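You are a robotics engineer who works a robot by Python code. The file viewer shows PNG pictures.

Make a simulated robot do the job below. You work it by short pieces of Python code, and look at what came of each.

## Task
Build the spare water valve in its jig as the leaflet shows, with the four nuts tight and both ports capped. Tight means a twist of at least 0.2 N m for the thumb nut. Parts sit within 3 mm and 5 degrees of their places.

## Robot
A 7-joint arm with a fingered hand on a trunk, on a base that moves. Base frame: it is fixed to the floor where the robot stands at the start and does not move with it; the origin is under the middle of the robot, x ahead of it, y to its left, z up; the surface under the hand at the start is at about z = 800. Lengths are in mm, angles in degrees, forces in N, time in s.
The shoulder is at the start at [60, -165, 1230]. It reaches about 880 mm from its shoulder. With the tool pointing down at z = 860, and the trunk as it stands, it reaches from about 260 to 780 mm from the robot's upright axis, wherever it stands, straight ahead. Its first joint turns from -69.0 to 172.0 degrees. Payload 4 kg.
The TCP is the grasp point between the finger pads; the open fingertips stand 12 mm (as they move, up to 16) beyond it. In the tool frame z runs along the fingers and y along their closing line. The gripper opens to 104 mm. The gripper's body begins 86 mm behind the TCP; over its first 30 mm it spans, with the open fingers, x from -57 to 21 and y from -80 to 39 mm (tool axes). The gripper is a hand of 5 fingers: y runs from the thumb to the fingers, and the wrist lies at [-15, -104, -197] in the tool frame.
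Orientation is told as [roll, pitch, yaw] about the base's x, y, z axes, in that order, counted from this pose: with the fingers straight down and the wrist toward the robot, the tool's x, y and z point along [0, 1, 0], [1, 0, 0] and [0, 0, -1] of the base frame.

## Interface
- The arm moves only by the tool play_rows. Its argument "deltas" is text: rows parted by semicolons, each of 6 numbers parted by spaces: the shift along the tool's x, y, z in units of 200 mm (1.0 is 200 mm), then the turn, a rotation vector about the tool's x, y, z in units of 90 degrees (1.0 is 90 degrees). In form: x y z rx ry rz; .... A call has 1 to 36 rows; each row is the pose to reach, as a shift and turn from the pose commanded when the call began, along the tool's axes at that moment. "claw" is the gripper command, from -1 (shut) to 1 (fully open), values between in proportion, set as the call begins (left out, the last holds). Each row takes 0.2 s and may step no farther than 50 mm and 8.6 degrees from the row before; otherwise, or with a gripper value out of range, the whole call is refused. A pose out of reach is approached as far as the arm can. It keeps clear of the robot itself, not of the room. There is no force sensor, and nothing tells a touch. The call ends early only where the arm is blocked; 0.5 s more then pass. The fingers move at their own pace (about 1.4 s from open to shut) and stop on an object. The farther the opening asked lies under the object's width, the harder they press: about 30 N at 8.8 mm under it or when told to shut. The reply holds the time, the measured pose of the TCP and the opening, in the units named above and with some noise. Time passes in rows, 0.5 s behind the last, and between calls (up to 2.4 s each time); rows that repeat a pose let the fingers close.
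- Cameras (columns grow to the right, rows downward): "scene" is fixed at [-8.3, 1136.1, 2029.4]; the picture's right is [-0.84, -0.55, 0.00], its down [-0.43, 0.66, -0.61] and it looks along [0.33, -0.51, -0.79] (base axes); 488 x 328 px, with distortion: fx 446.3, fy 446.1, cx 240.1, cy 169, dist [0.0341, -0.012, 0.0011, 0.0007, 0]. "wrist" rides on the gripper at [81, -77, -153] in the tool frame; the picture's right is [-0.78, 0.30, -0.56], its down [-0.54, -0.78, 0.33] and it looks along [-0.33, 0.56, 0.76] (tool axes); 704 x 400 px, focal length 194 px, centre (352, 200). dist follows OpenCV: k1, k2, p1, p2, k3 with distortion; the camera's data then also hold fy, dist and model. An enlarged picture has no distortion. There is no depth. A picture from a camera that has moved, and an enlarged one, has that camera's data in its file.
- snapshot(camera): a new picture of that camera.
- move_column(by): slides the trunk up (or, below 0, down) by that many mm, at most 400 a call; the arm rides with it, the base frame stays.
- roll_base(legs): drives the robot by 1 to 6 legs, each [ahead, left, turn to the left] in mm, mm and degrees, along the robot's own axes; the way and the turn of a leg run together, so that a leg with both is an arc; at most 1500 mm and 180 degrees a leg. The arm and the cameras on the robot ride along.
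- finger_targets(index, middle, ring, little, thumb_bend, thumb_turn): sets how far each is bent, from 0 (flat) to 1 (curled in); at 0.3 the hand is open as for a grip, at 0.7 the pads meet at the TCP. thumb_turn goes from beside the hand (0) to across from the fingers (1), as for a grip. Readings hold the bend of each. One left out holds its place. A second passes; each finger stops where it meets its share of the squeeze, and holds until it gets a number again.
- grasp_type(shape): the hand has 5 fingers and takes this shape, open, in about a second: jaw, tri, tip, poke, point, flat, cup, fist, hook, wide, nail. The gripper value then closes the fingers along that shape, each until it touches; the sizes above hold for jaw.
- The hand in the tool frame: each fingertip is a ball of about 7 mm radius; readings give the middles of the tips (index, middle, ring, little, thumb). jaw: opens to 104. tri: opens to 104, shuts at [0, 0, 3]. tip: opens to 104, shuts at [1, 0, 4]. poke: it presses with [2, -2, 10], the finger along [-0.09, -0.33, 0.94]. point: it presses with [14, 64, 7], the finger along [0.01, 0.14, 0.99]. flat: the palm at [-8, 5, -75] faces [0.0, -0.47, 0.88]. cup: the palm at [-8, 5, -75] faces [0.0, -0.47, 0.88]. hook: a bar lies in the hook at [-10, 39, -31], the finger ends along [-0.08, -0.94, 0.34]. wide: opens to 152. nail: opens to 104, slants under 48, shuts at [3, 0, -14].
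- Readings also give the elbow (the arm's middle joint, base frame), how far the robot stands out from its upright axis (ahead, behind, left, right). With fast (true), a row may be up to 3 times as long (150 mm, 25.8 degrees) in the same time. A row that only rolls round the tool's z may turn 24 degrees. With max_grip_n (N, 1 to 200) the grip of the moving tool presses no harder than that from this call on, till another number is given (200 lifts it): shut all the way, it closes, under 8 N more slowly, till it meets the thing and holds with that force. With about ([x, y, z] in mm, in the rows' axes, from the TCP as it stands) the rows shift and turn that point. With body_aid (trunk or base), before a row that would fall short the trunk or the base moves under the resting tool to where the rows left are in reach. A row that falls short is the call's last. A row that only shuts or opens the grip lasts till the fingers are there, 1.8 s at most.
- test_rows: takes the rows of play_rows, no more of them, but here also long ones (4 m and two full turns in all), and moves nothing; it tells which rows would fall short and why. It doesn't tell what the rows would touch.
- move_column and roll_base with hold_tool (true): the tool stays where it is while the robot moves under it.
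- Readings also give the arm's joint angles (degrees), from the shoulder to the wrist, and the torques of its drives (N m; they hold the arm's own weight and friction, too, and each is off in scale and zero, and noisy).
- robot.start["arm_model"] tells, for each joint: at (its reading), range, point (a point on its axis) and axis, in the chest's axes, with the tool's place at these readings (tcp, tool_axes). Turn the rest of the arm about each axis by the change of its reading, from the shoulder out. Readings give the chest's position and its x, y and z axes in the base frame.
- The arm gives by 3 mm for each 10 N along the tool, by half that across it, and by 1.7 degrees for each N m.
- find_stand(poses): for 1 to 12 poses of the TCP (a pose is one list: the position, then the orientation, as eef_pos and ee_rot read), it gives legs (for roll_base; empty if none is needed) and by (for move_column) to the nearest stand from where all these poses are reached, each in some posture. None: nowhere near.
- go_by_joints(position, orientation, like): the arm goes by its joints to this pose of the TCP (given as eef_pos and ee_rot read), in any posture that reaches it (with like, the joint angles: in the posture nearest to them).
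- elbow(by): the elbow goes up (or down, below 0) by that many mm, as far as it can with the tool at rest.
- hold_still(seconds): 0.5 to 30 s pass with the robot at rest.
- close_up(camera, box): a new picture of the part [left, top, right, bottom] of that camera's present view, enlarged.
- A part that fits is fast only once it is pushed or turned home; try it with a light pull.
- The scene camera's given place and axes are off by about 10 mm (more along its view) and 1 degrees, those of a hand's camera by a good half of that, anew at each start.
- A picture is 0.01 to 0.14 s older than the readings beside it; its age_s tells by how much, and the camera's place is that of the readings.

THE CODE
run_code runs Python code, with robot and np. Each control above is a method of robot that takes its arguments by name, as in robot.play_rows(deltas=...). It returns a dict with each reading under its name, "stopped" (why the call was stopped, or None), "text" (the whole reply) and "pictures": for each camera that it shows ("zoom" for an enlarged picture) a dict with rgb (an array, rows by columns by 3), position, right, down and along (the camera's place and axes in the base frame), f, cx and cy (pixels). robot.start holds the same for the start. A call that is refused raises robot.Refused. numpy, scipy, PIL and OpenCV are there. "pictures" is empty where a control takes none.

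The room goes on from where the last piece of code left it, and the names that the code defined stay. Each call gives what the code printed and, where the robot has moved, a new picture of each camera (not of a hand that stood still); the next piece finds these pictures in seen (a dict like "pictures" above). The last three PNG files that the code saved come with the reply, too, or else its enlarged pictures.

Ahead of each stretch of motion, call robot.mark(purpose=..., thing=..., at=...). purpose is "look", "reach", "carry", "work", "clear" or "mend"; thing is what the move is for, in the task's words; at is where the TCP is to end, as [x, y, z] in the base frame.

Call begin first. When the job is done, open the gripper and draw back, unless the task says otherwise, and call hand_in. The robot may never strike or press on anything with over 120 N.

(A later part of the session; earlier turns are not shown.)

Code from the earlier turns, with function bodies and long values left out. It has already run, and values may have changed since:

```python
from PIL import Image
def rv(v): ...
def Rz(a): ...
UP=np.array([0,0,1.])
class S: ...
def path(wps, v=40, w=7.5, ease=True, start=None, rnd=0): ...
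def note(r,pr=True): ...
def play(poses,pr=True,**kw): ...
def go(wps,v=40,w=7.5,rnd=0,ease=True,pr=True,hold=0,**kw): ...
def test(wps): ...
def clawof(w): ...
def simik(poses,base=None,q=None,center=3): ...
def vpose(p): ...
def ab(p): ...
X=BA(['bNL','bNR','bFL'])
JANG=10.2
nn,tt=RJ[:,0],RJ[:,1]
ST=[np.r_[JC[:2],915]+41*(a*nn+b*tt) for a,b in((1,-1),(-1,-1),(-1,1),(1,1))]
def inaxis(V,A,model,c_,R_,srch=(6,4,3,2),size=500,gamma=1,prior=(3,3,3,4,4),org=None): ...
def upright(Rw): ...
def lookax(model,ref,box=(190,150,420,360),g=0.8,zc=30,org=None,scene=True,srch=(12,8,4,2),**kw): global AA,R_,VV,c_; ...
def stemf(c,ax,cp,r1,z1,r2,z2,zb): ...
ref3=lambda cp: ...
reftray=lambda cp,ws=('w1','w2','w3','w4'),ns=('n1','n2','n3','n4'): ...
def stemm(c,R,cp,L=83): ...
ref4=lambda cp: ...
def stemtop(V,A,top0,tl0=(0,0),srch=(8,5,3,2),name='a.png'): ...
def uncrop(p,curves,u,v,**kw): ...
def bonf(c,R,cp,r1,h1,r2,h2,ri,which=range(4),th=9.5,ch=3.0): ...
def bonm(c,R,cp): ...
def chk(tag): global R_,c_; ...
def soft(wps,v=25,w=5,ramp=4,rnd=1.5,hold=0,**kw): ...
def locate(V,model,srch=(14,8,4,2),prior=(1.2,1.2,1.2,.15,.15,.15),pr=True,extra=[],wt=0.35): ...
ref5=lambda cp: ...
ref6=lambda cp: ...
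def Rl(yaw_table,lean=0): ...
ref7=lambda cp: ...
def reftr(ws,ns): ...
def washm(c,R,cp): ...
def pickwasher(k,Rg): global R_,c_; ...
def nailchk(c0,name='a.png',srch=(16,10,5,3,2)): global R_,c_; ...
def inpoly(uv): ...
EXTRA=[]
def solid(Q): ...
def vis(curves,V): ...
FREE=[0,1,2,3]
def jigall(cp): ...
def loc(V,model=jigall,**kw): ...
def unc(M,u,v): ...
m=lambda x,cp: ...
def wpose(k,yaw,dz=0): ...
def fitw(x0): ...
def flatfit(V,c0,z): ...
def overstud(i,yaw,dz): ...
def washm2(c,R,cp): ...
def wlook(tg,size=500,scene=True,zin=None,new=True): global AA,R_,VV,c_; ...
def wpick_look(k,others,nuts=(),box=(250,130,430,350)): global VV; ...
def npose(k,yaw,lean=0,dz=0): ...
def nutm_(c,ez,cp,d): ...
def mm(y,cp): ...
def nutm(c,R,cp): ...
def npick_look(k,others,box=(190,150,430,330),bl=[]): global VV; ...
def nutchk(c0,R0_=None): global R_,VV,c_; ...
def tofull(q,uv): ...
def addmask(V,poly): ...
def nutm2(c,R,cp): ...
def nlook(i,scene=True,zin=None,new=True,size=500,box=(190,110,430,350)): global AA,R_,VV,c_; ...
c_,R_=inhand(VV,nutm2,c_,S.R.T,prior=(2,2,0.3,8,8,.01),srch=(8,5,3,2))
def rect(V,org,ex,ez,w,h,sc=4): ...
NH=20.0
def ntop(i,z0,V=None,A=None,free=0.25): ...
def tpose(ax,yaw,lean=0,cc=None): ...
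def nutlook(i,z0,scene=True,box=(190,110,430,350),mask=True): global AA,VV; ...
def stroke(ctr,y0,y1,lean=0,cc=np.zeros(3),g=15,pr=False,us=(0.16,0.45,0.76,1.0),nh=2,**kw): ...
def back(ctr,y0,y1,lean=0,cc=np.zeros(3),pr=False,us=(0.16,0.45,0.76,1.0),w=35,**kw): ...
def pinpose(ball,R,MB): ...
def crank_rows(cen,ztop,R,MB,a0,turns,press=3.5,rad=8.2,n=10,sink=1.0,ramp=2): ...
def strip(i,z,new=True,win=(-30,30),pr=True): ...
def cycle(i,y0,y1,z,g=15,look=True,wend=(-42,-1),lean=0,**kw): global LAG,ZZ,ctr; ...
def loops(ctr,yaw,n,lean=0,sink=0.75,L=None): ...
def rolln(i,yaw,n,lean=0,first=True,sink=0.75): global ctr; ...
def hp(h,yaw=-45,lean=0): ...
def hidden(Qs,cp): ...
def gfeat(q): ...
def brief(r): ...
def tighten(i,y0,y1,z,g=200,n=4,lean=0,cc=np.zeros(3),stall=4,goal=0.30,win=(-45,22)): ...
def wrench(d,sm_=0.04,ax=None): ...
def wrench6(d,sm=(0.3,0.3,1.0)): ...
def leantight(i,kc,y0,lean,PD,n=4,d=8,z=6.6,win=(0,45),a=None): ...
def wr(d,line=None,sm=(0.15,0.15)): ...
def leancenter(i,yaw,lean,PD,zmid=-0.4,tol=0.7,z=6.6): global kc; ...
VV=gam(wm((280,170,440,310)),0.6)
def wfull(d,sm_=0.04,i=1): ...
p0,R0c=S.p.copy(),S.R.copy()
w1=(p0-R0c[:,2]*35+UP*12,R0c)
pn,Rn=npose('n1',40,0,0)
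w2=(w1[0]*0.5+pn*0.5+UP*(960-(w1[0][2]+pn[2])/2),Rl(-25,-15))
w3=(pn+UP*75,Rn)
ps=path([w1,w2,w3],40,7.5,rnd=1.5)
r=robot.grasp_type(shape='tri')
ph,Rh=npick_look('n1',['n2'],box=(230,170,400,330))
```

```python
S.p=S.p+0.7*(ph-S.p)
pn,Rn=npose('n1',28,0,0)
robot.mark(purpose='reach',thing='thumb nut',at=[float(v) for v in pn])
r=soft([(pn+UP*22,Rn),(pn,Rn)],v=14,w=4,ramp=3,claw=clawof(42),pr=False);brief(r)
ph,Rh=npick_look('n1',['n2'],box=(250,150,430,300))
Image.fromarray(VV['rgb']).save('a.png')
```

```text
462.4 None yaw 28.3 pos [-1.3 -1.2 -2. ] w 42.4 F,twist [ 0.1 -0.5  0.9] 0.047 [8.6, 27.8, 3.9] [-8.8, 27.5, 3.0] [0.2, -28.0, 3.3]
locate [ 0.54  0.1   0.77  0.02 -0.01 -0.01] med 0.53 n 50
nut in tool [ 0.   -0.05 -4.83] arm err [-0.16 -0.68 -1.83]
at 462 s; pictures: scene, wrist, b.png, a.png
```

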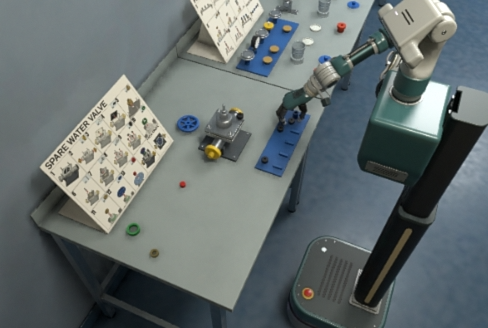

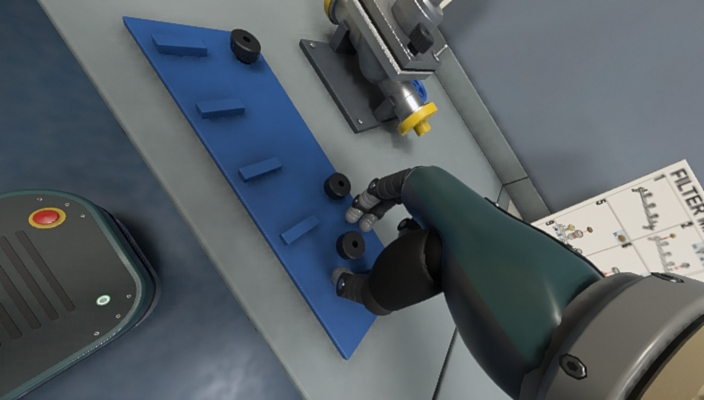

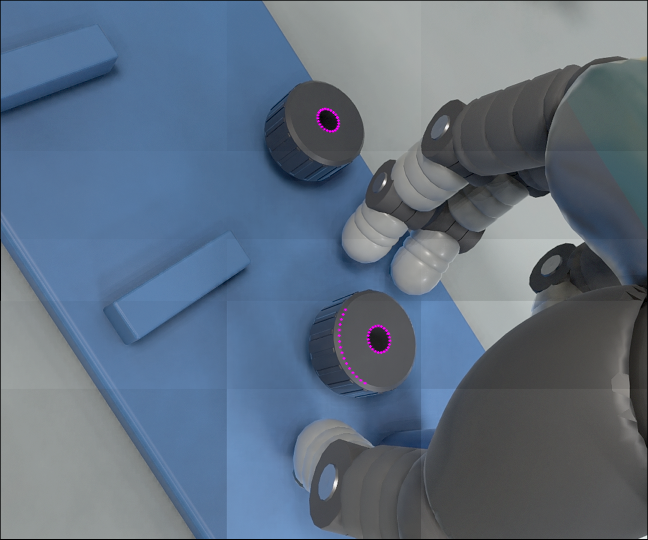

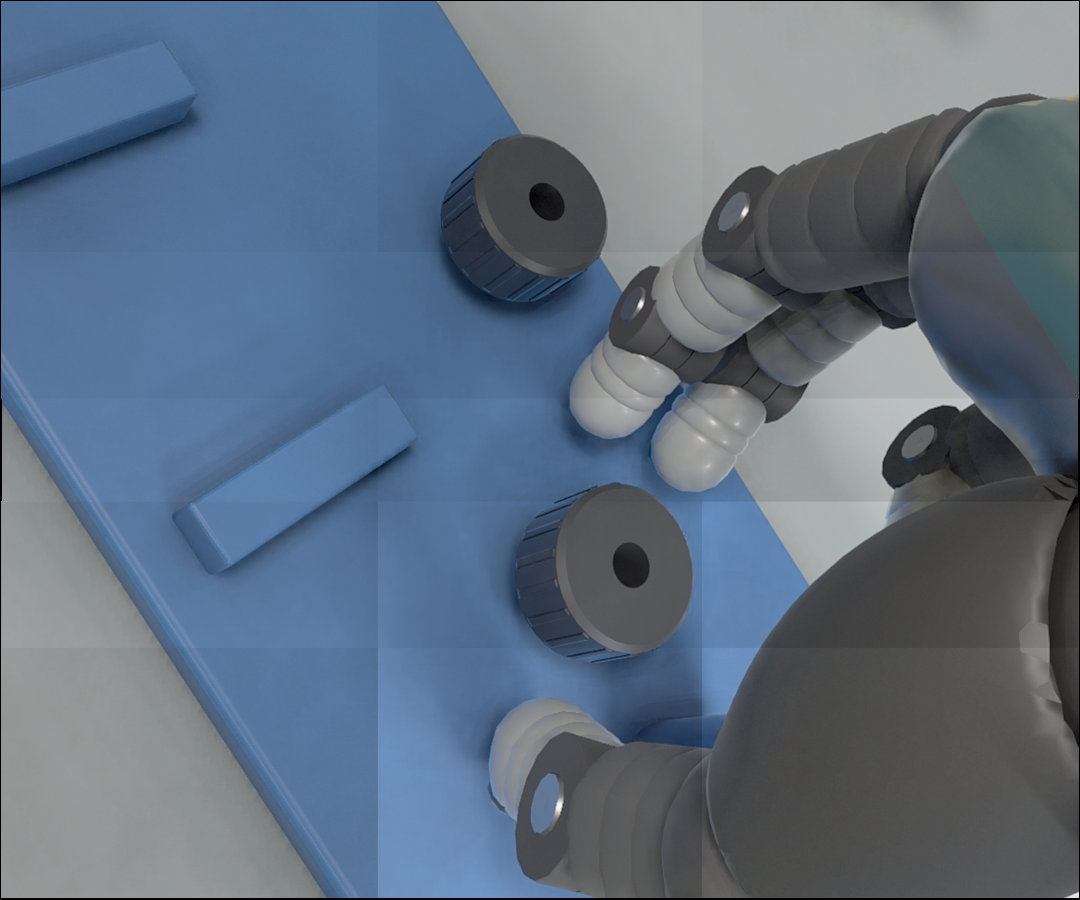

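```python
r=play([(S.p+UP*1.6,S.R)]*4,claw=-1,max_grip_n=15,pr=False);brief(r)
nutchk(np.array([-0.5,-0.5,-3.3]))
```

```text
463.7 None yaw 28.3 pos [-0.5 -0.4  0.1] w 19.4 F,twist [-1.1 -1.   2. ] 0.002 [9.3, 13.9, 4.2] [-9.9, 14.7, 4.3] [-0.3, -20.7, 3.0]
fit [-1.59 -1.04 -0.65 -0.45  0.23  0.  ] med 0.24 n 98
in hand [-1.59 -1.04 -0.65] tilt [-0.28 -0.42]
at 464 s; pictures: scene, wrist, a.png
```

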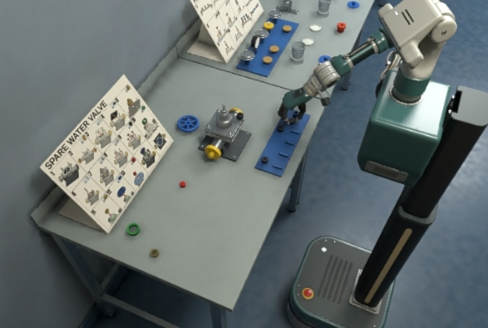

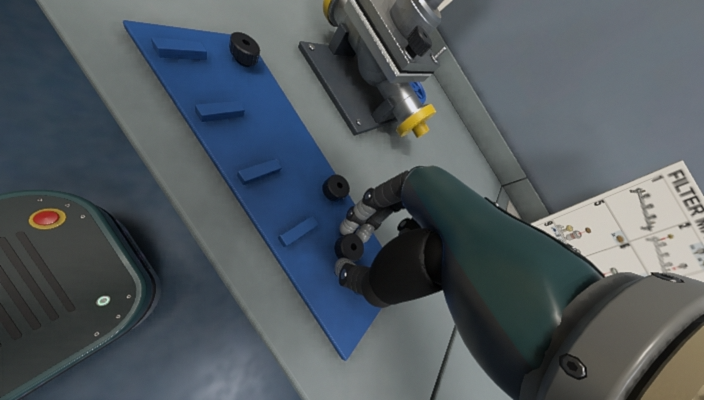

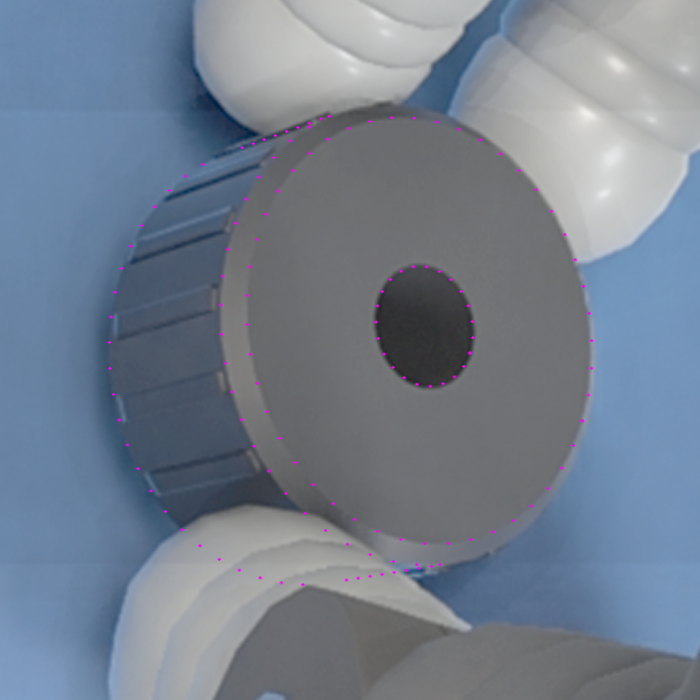

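```python
wrench.i=0
pt_,Rt_=overstud(0,70,NH+8)
robot.mark(purpose='carry',thing='thumb nut',at=[float(v) for v in pt_-UP*17])
p0=S.p.copy()
r=soft([(p0+UP*45,S.R),(np.r_[(p0*0.6+pt_*0.4)[:2],962],Rl(45)),(pt_+UP*18,Rl(68)),(pt_,Rt_)],v=36,w=6,ramp=3,rnd=1.2,hold=1,pr=False);brief(r)
nutchk(c_,R_)
c,Rw=nlook(0,zin=c_[2])
```

```text
466.9 None yaw 70.0 pos [-0.2  1.5  0.1] w 15.3 F,twist [ 0.3 -0.1  0.1] -0.021 [8.9, 11.9, 3.9] [-10.3, 14.1, 4.0] [-0.5, -17.3, 3.2]
fit [-2.85 -0.43 -0.78  2.29 -3.52  0.  ] med 0.28 n 76
in hand [-2.85 -0.43 -0.78] tilt [-2.46  2.85]
locate [ 0.59  1.03  0.42 -0.04 -0.03 -0.06] med 0.36 n 209
score 0.34 top [ 2.2   1.97 27.97] bottom [3.09 0.84 8.02] tilt [-2.55  3.23] in hand [-2.82 -0.49 -0.79] arm err [ 0.86  1.87 -0.17]
at 467 s; pictures: scene, wrist, b.png, a.png
```

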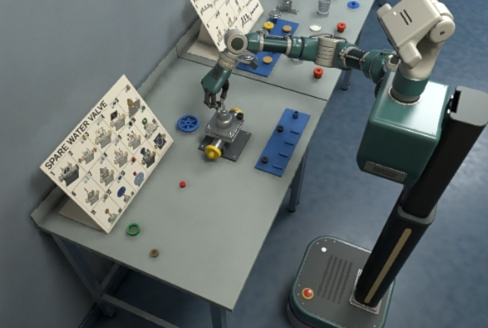

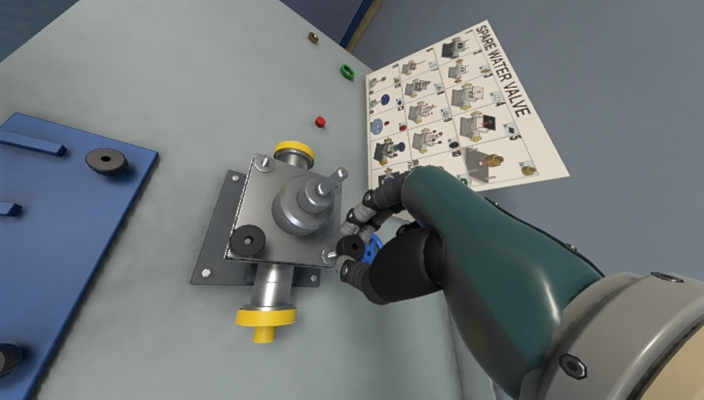

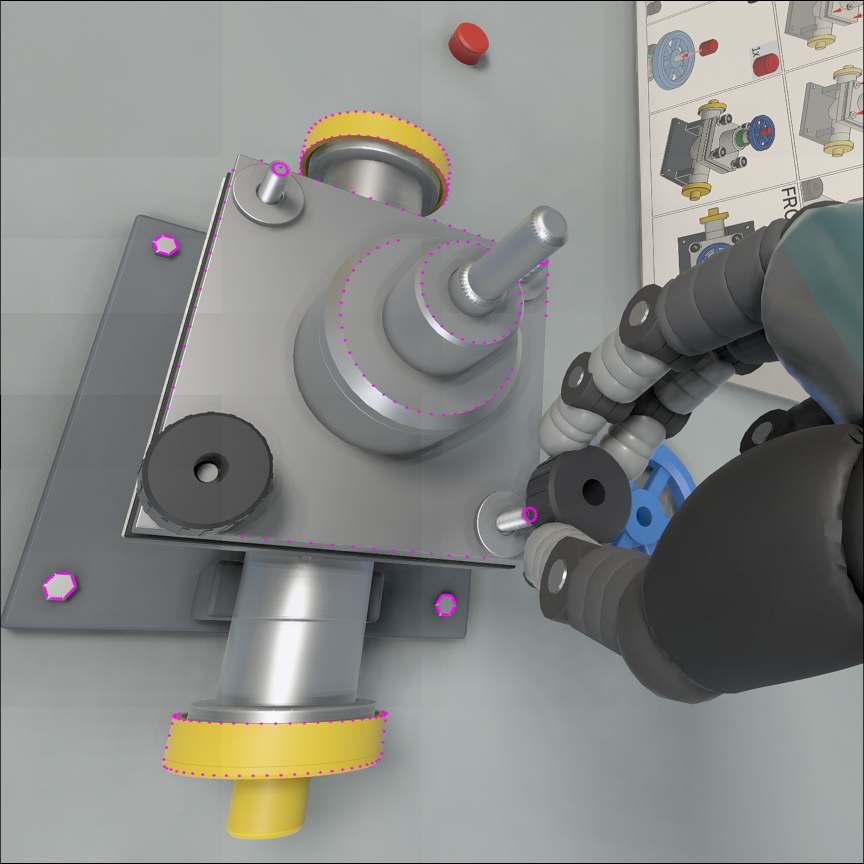

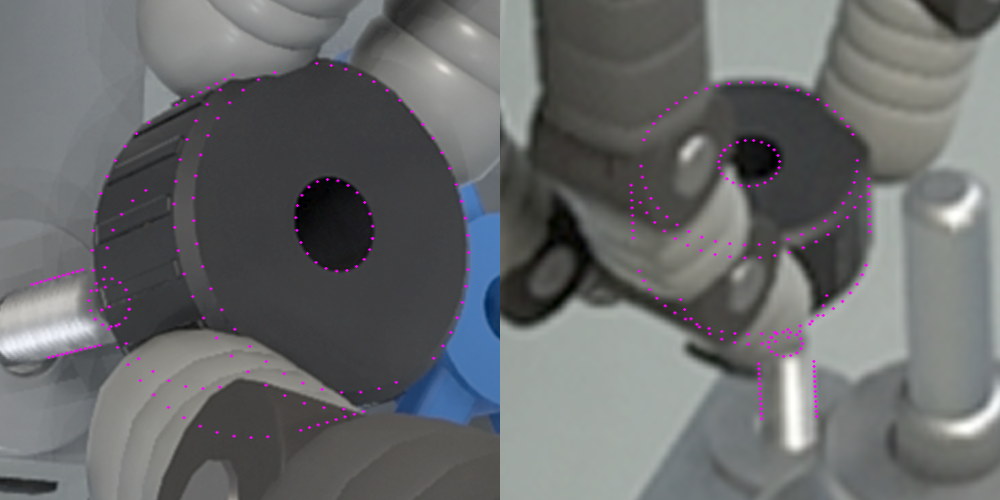

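```python
def seatpose(c,Rw,i,dz,g=1.0):
    ph,Rh=vpose(VV);ez=Rw[:,2];ax=np.cross(ez,UP);dR=rv(g*np.degrees(np.arcsin(np.linalg.norm(ax)))*ax/max(np.linalg.norm(ax),1e-9))
    pnew=ST[i]+UP*dz+dR@(ph-c);return S.p+(pnew-ph),dR@S.R
pa,Ra=seatpose(c,Rw,0,NH+3,0.9)
r=soft([(pa,Ra),(pa-UP*7,Ra)],v=3.5,w=2.5,ramp=1,rnd=0.5,pr=False);brief(r)
c,Rw=nlook(0,zin=c_[2])
```

```text
468.2 None yaw 70.0 pos [-0.3  1.3 -1. ] w 14.2 F,twist [-0.2  0.1  0.1] 0.034 [8.7, 9.7, 3.8] [-10.3, 14.1, 4.0] [-1.9, -18.4, 3.3]
locate [ 1.35 -0.52  0.27 -0.01  0.   -0.05] med 0.26 n 176
score 0.37 top [-0.43  0.2  15.93] bottom [-0.1   0.02 -4.06] tilt [-0.94  0.52] in hand [-3.25 -1.05 -1.07] arm err [ 0.2   2.75 -0.48]
at 468 s; pictures: scene, wrist, b.png, a.png
```

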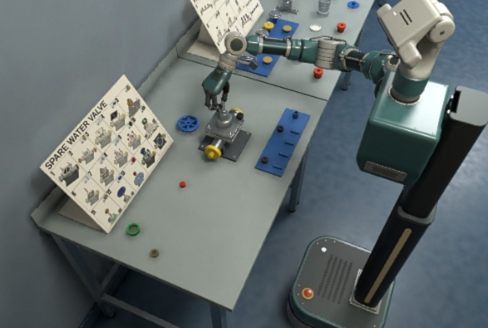

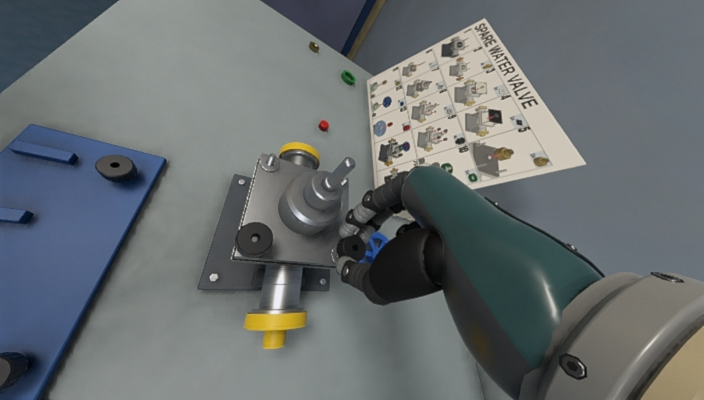

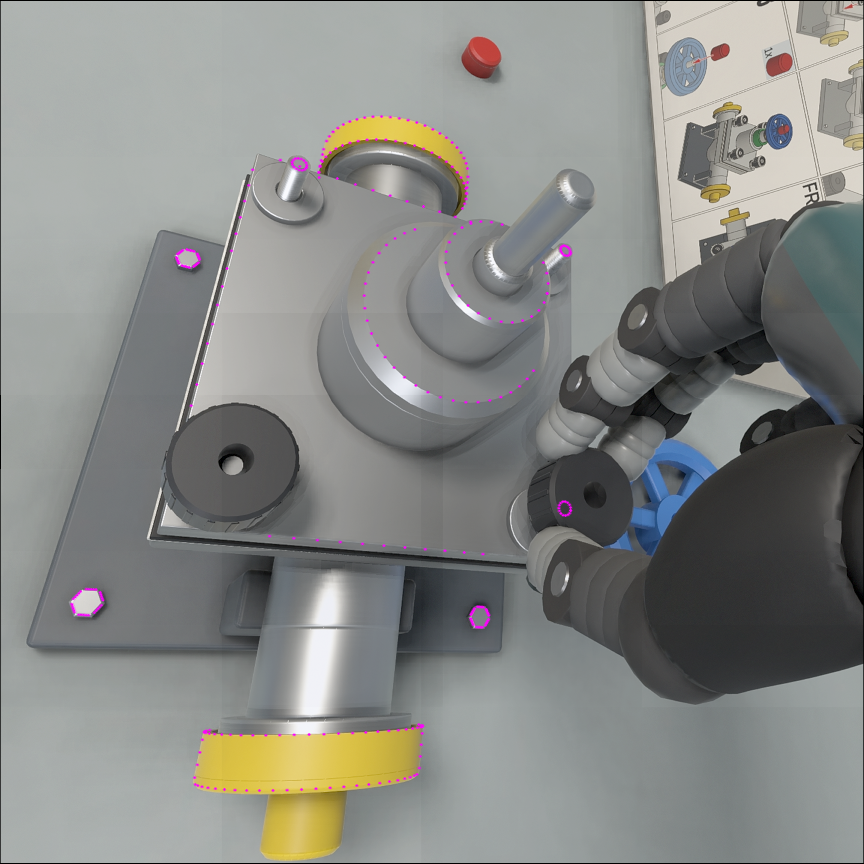

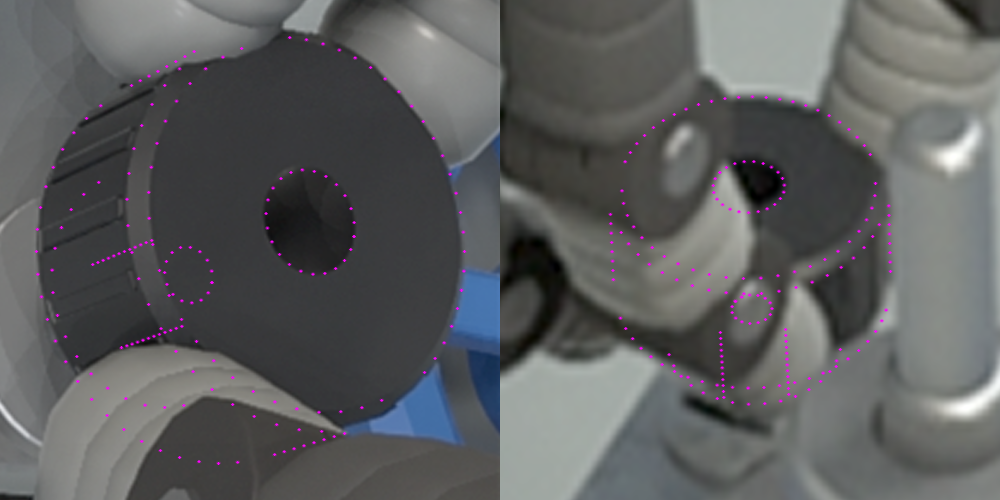

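```python
def twistposes(p,R,ax,degs,dz=None):
    out=[]
    for k,a in enumerate(degs):
        Q=Rz(-a);out.append((ax+Q@(p-ax)-UP*(0 if dz is None else dz[k]),Q@R))
    return out
def engage(i,c,deg=72,top=7.6):
    ph,Rh=vpose(VV);ax=S.p+(np.r_[ST[i][:2],ph[2]]-ph);d=(c[2]-ST[i][2])-top
    p1=S.p-UP*d;R=S.R.copy()
    robot.mark(purpose='work',thing='thumb nut',at=[float(v) for v in p1])
    us=np.array([0.1,0.3,0.55,0.8,1.0])
    ps=[(S.p-UP*d*u,R) for u in (0.35,0.7,1.0)]+twistposes(p1,R,ax,deg*us,0.3*us)
    r=play(ps,pr=False);brief(r);return r,ax
r,ax0=engage(0,c,70)
o=nutlook(0,10.4)
```

```text
470.2 None yaw 0.6 pos [-1.4  2.2  0.6] w 14.1 F,twist [ 0.3 -0.2 -3.5] -0.019 [8.7, 9.7, 3.8] [-9.2, 14.8, 4.4] [-1.9, -18.4, 3.3]
nut top [('wrist', np.float64(10.21), np.float64(0.43), 49), ('scene', np.float64(10.55), np.float64(0.3), 63)]
arm err [0.01 2.76 1.25] nut in tool [-3.66 -0.89 -2.27]
at 470 s; pictures: scene, wrist, b.png, a.png
```

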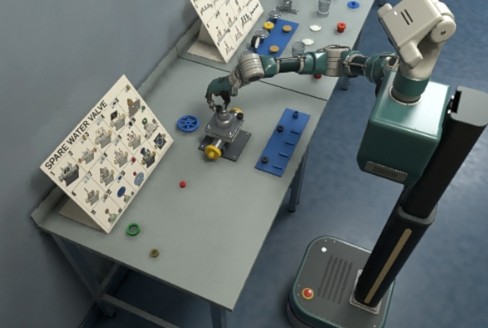

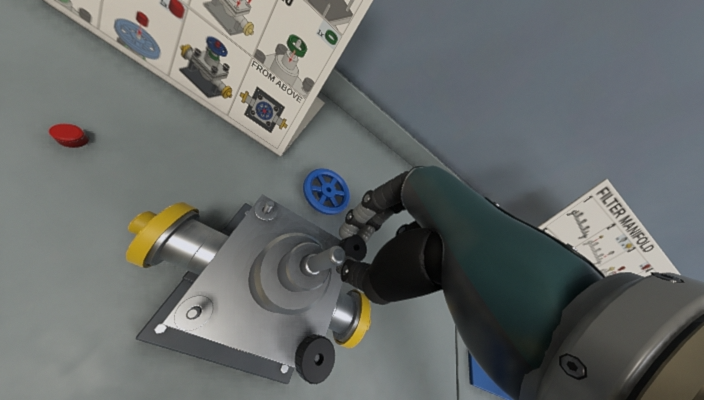

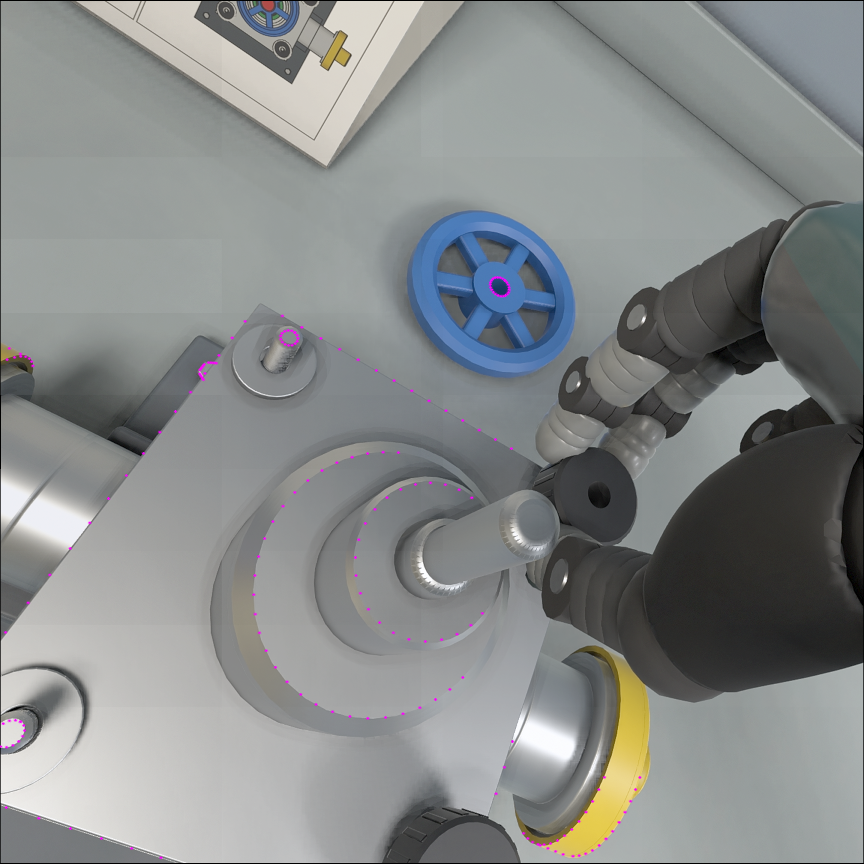

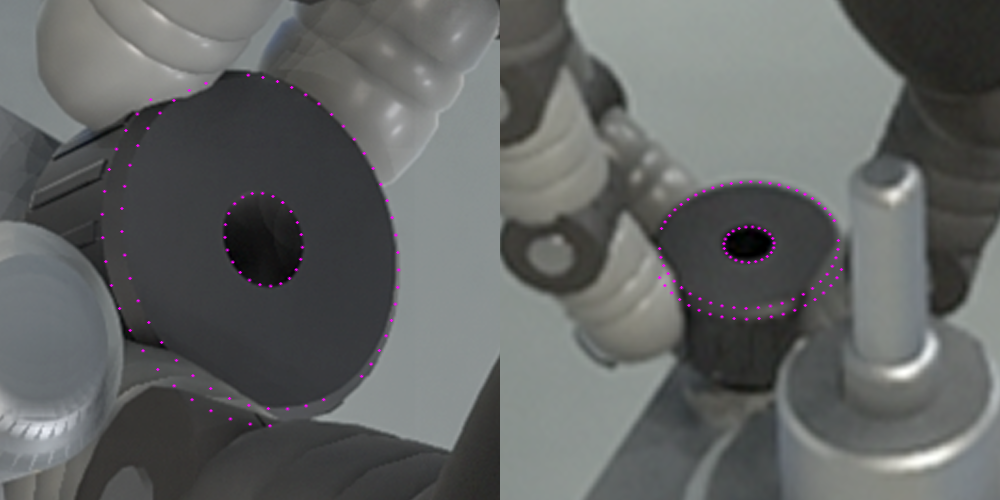

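```python
ctr=ST[0]+UP*(10.3-2.5)-(nn*0.1+tt*2.7)+UP*0.2
robot.mark(purpose='work',thing='thumb nut',at=[float(v) for v in ctr])
ps=[(S.p,S.R)]+[tpose(ctr,y,0,np.zeros(3)) for y in (2,14,32,45)]
Rf_=Rl(45);ps+=[(ctr+Rf_[:,0]*10-Rf_[:,1]*2.5,Rf_)]+loops(ctr,45,2,0,0.7)[:-1]
ctr=ctr-UP*1.4;ps+=[(ctr+Rf_[:,0]*5+Rf_[:,1]*2,Rf_)]
print(len(ps))
r=play(ps,claw=clawof(35),pr=False);brief(r)
o=nutlook(0,9.0,mask=False)
```

```text
36
478.9 None yaw 45.4 pos [-1.4  2.   0.6] w 34.1 F,twist [-0.2 -0.2  0.5] -0.039 [8.7, 25.4, 4.1] [-7.7, 25.0, 3.7] [3.6, -19.9, 1.6]
nut top [('wrist', np.float64(9.28), np.float64(0.5), 72), ('scene', np.float64(9.59), np.float64(0.22), 68)]
arm err [-0.85  2.95  0.07] nut in tool [-5.84 -1.54 -2.6 ]
at 479 s; pictures: scene, wrist, b.png, a.png
```

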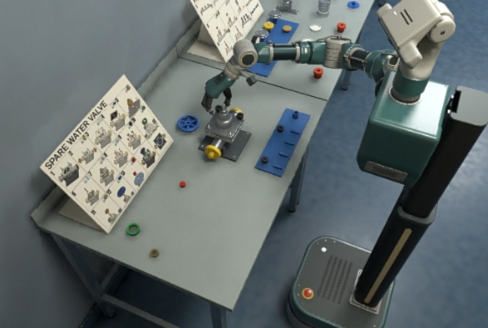

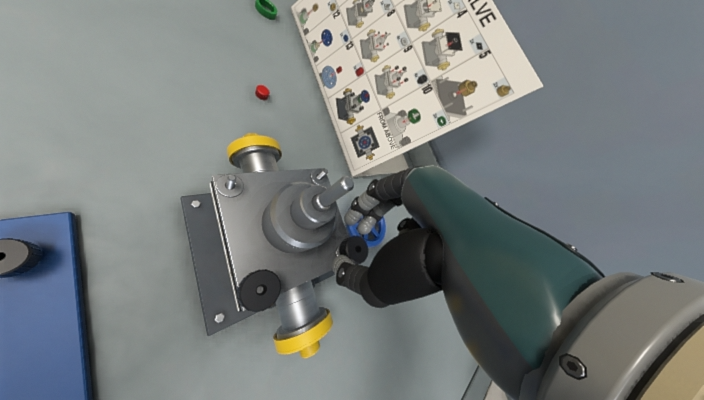

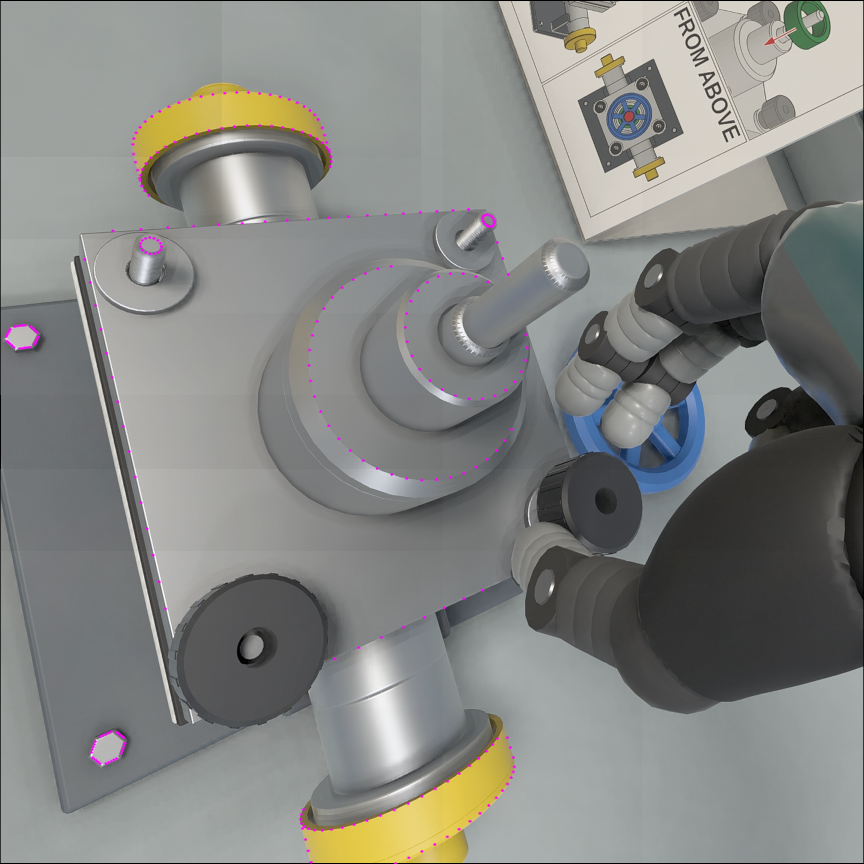

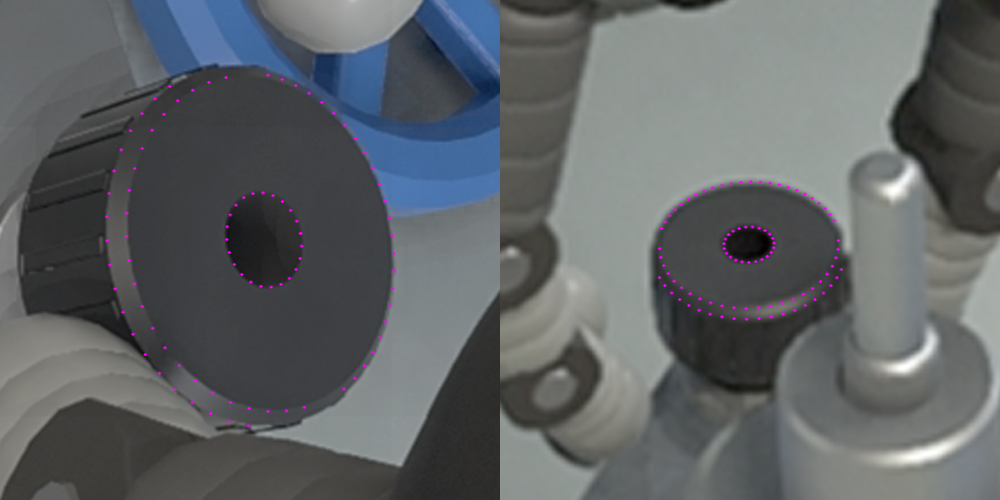

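```python
ctr=ctr+nn*0.6
r=rolln(0,45,4,first=True,sink=0.45)
o=nutlook(0,7.6,mask=False)
```

```text
492.3 None yaw 45.5 pos [-2.   2.4 -1.1] w 33.6 F,twist [-0.5 -0.3  0.8] -0.007 [9.7, 25.1, 4.4] [-9.1, 24.6, 4.8] [0.9, -23.4, 3.5]
nut top [('wrist', np.float64(7.31), np.float64(0.36), 66), ('scene', np.float64(7.55), np.float64(0.17), 70)]
arm err [-0.49  2.6  -1.45] nut in tool [ 0.08  0.03 -3.96]
at 492 s; pictures: scene, wrist, b.png, a.png
```

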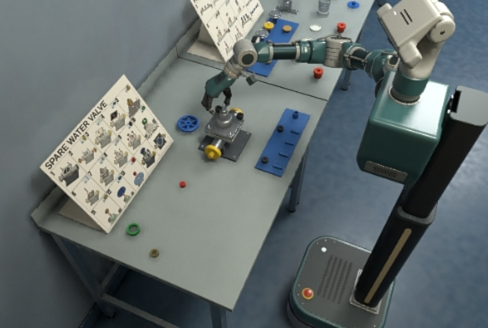

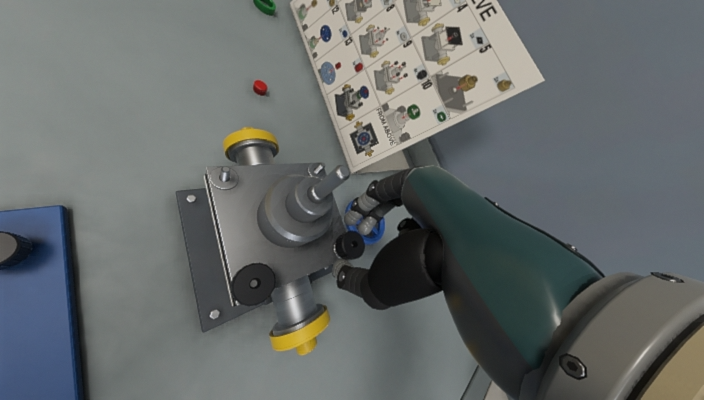

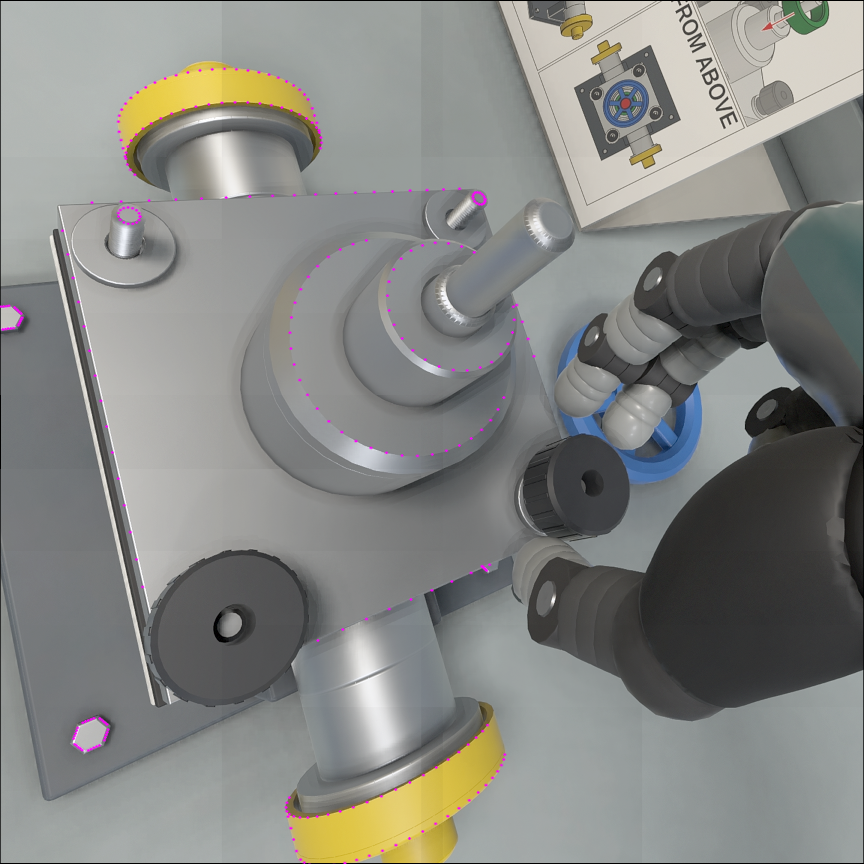

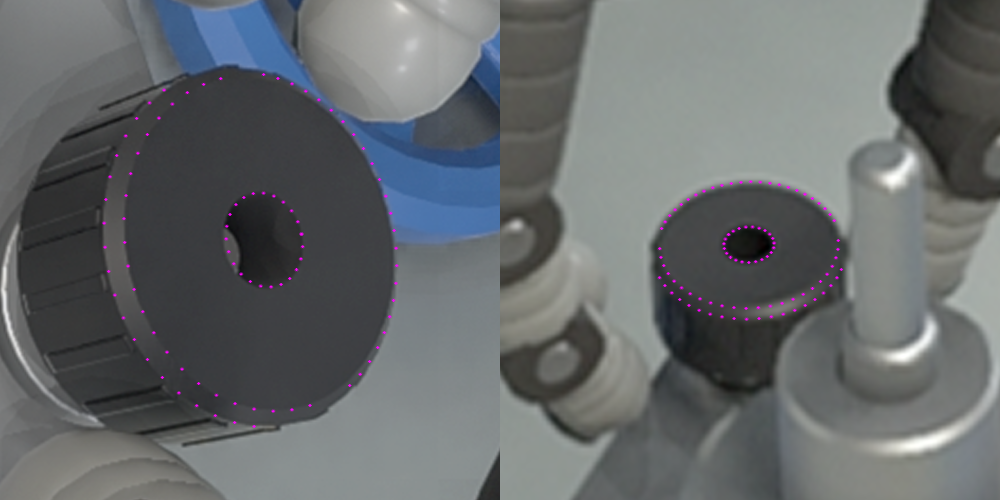

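```python
ctr=ctr+UP*0.6
r=rolln(0,45,2,first=True,sink=0.3)
o=nutlook(0,6.6,mask=False)
a0=strip(0,6.6)
```

```text
499.2 None yaw 45.5 pos [-1.9  0.4 -2.2] w 34.9 F,twist [-0.6 -0.2  0.7] 0.045 [9.2, 24.0, 3.6] [-9.2, 25.4, 4.3] [2.5, -23.4, 2.9]
nut top [('wrist', np.float64(6.54), np.float64(0.4), 58), ('scene', np.float64(6.76), np.float64(0.16), 72)]
arm err [-0.47  1.47 -2.72] nut in tool [ 0.88  0.83 -4.46]
  rib 3.3 q 0.77 yaw 45.4 nut in tool [ 1.   0.9 -4.5]
at 499 s; pictures: scene, wrist, b.png, a.png, c.png
```

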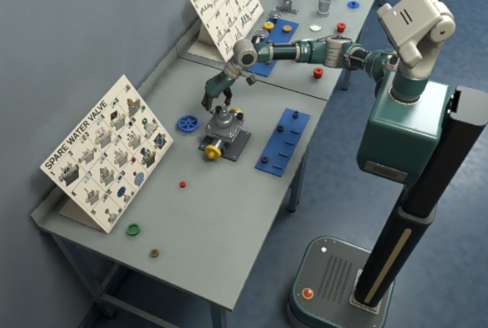

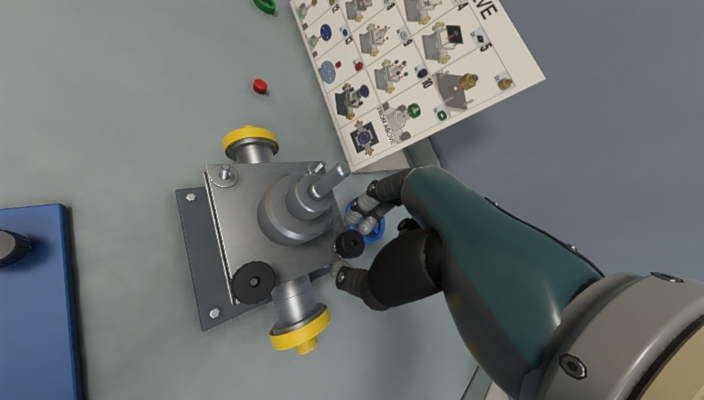

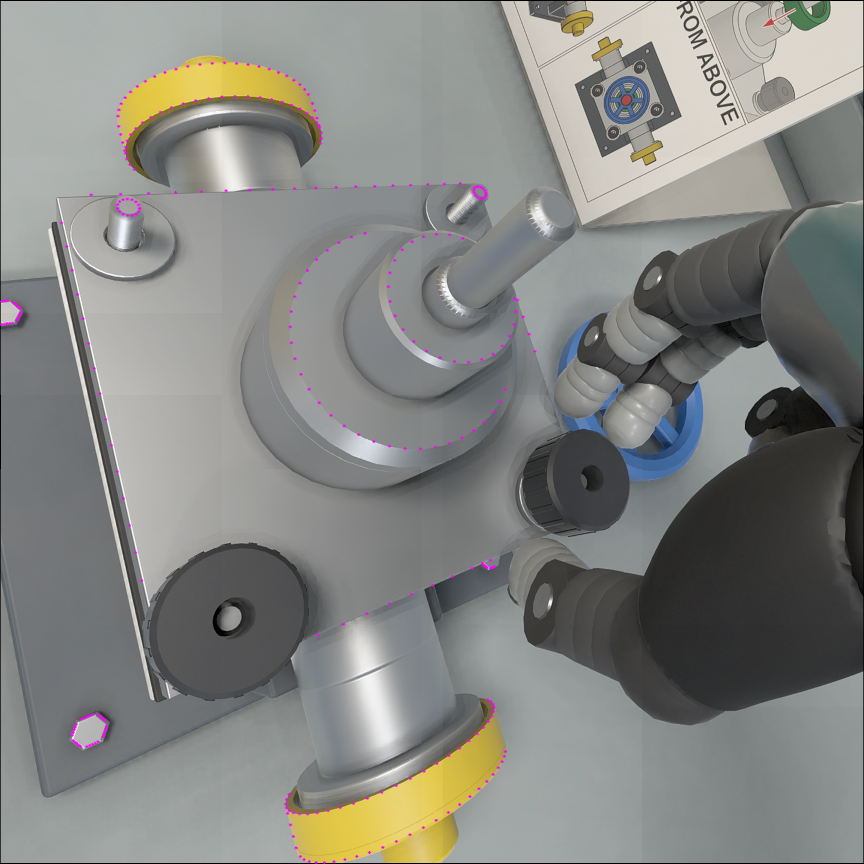

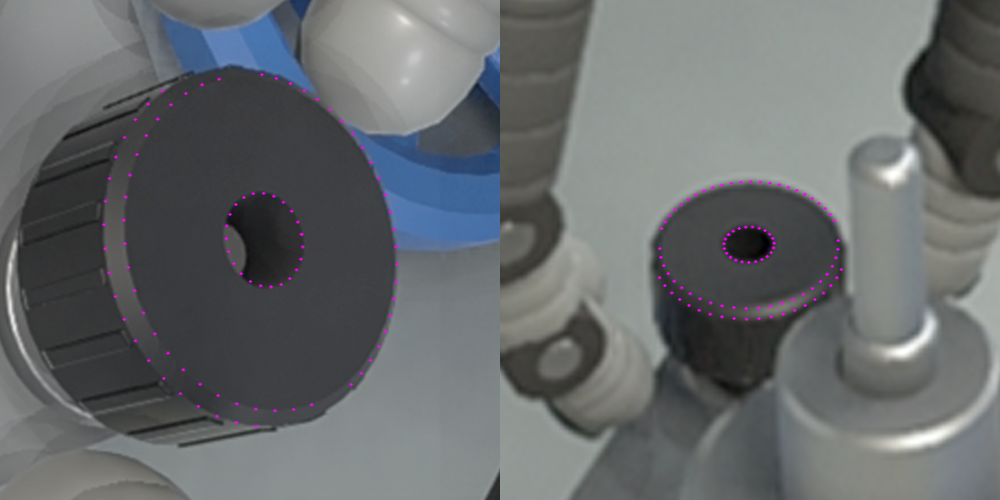

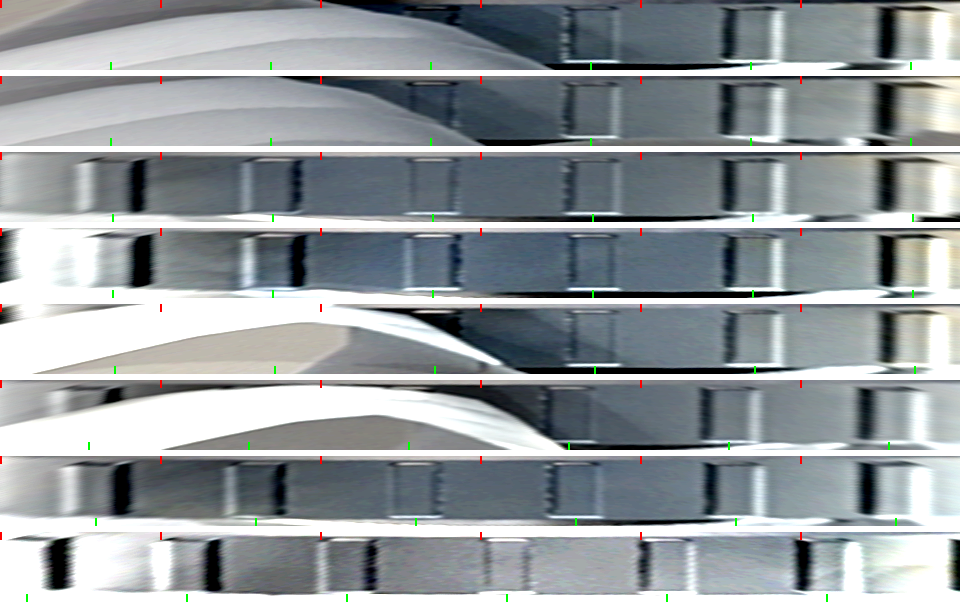

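```python
ph,Rh=vpose(VV);ctr=S.p+(np.r_[ST[0][:2],915+6.6-3.6]-ph)+tt*(-0.4)
Z3=np.zeros(3);cc=np.array([0.0,-0.5,0])
robot.mark(purpose='work',thing='thumb nut',at=[float(v) for v in ctr])
r=play([tpose(ctr,y,0,cc) for y in (52,63,71)],pr=False);brief(r);a=strip(0,6.6)
REC=[]
def tsteps(i,ax,ys,lean=0,cc=cc,win=(-45,22),z=6.6,a=None,stall=3.5):
    y0=np.degrees(np.arctan2(S.R[1,1],S.R[0,1]))-JANG;tot=0
    if a is None: a=strip(i,z,win=win,pr=False)
    for k,y in enumerate(ys):
        r=play([tpose(ax,y0+(y-y0)*u,lean,cc) for u in (0.5,1)],pr=False);brief(r);b=strip(i,z,win=win);t=(a-b+2)%20-2;tot+=t
        print('   hand',round(y0-y,1),'nut',round(t,1),'total',round(tot,1));REC.append((i,r['time_s'],y0-y,t,wrench(r)));a=b;y0=y
        if r['stopped'] or (k>0 and t<stall) or r['gripper_width']<11.5: break
    return r
r=play([tpose(ctr,71,0,cc)]*5,claw=-1,max_grip_n=25,pr=False);brief(r);b=strip(0,6.6,win=(-45,22));print('closing turned',(a-b+10)%20-10)
r=tsteps(0,ctr,[59,47,35,23],a=b)
```

```text
500.2 None yaw 71.5 pos [-1.4  0.7 -1.9] w 34.2 F,twist [-0.4 -0.3  0.9] 0.012 [9.2, 24.0, 3.6] [-9.2, 25.4, 4.3] [0.1, -25.7, 3.3]
  rib 3.2 q 0.71 yaw 71.4 nut in tool [ 0.3  0.4 -2.2]
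502.3 None yaw 71.4 pos [-0.7  0.9 -2.5] w 17.5 F,twist [0.9 0.2 1.1] -0.04 [8.2, 14.3, 3.4] [-8.8, 15.2, 3.3] [0.6, -16.6, 3.4]
  rib 3.5 q 0.64 yaw 71.1 nut in tool [-0.4  0.2 -2.5]
closing turned -0.3000000000000007
503.2 None yaw 59.5 pos [-1.   1.4 -2.1] w 15.5 F,twist [2.2 0.8 2.6] 0.084 [10.5, 12.9, 2.6] [-7.9, 14.3, 3.8] [-1.9, -17.0, 1.7]
  rib 0.5 q 0.69 yaw 59.4 nut in tool [-0.4 -0.3 -2.8]
   hand 12.0 nut 3.0 total 3.0
504.0 None yaw 47.7 pos [-1.2  1.4 -2.1] w 14.8 F,twist [2.6 1.5 3.1] 0.098 [9.8, 11.2, 2.5] [-9.2, 13.4, 3.4] [-1.9, -17.0, 1.7]
  rib 11.2 q 0.7 yaw 47.5 nut in tool [-1.   0.2 -1.9]
   hand 12 nut 9.3 total 12.3
504.9 None yaw 35.6 pos [-0.7  2.6 -1.7] w 13.8 F,twist [1.2 1.  3.6] 0.143 [9.7, 12.9, 2.4] [-7.1, 14.2, 4.3] [-1.9, -17.0, 1.7]
  rib 1.0 q 0.7 yaw 35.4 nut in tool [-0.  -0.5 -2.6]
   hand 12 nut 10.2 total 22.5
505.8 None yaw 23.4 pos [-0.7  2.5 -1.8] w 13.7 F,twist [1.  1.9 1.6] 0.113 [9.7, 12.9, 2.4] [-6.8, 14.5, 4.0] [-1.9, -17.0, 1.7]
  rib 9.3 q 0.65 yaw 23.3 nut in tool [-0.  -0.2 -2.3]
   hand 12 nut 11.7 total 34.2
at 506 s; pictures: scene, wrist, c.png
```

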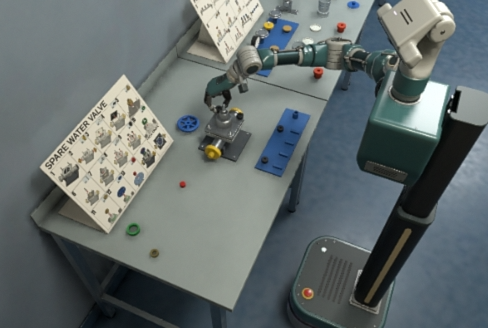

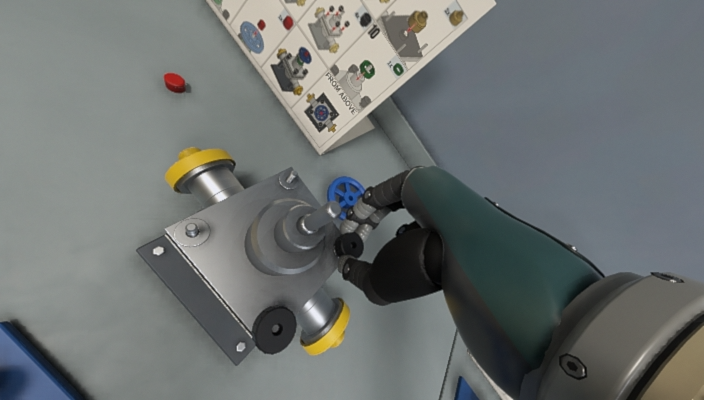

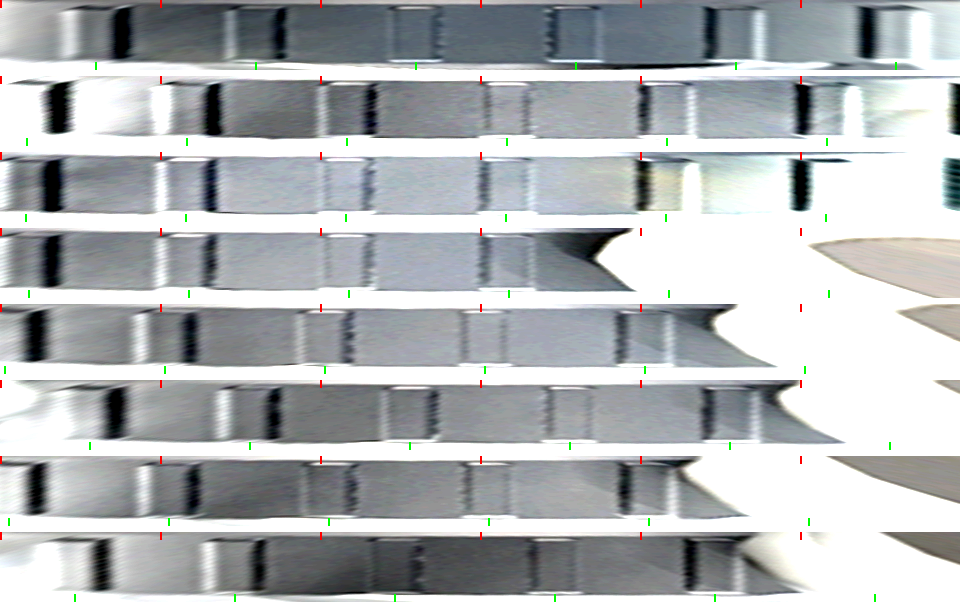

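```python
r=tsteps(0,ctr,[11,-1],win=(-50,-3),a=9.3)
```

```text
506.6 None yaw 11.9 pos [-0.8  2.8 -1.7] w 13.7 F,twist [1.2 2.3 3. ] 0.228 [9.7, 12.9, 2.4] [-6.9, 14.8, 3.1] [-0.6, -17.2, 2.1]
  rib 18.7 q 0.8 yaw 11.7 nut in tool [ 0.1 -0.5 -2.7]
   hand 12.0 nut 10.6 total 10.6
507.4 None yaw 0.0 pos [-1.   2.8 -1.7] w 13.9 F,twist [1.6 2.6 2.1] 0.296 [9.1, 13.0, 2.9] [-10.3, 14.4, 4.4] [-1.9, -16.9, 1.0]
  rib 11.0 q 0.74 yaw -0.0 nut in tool [ 0.3 -0.3 -3.1]
   hand 12 nut 7.7 total 18.3
at 507 s; pictures: scene, wrist, c.png
```

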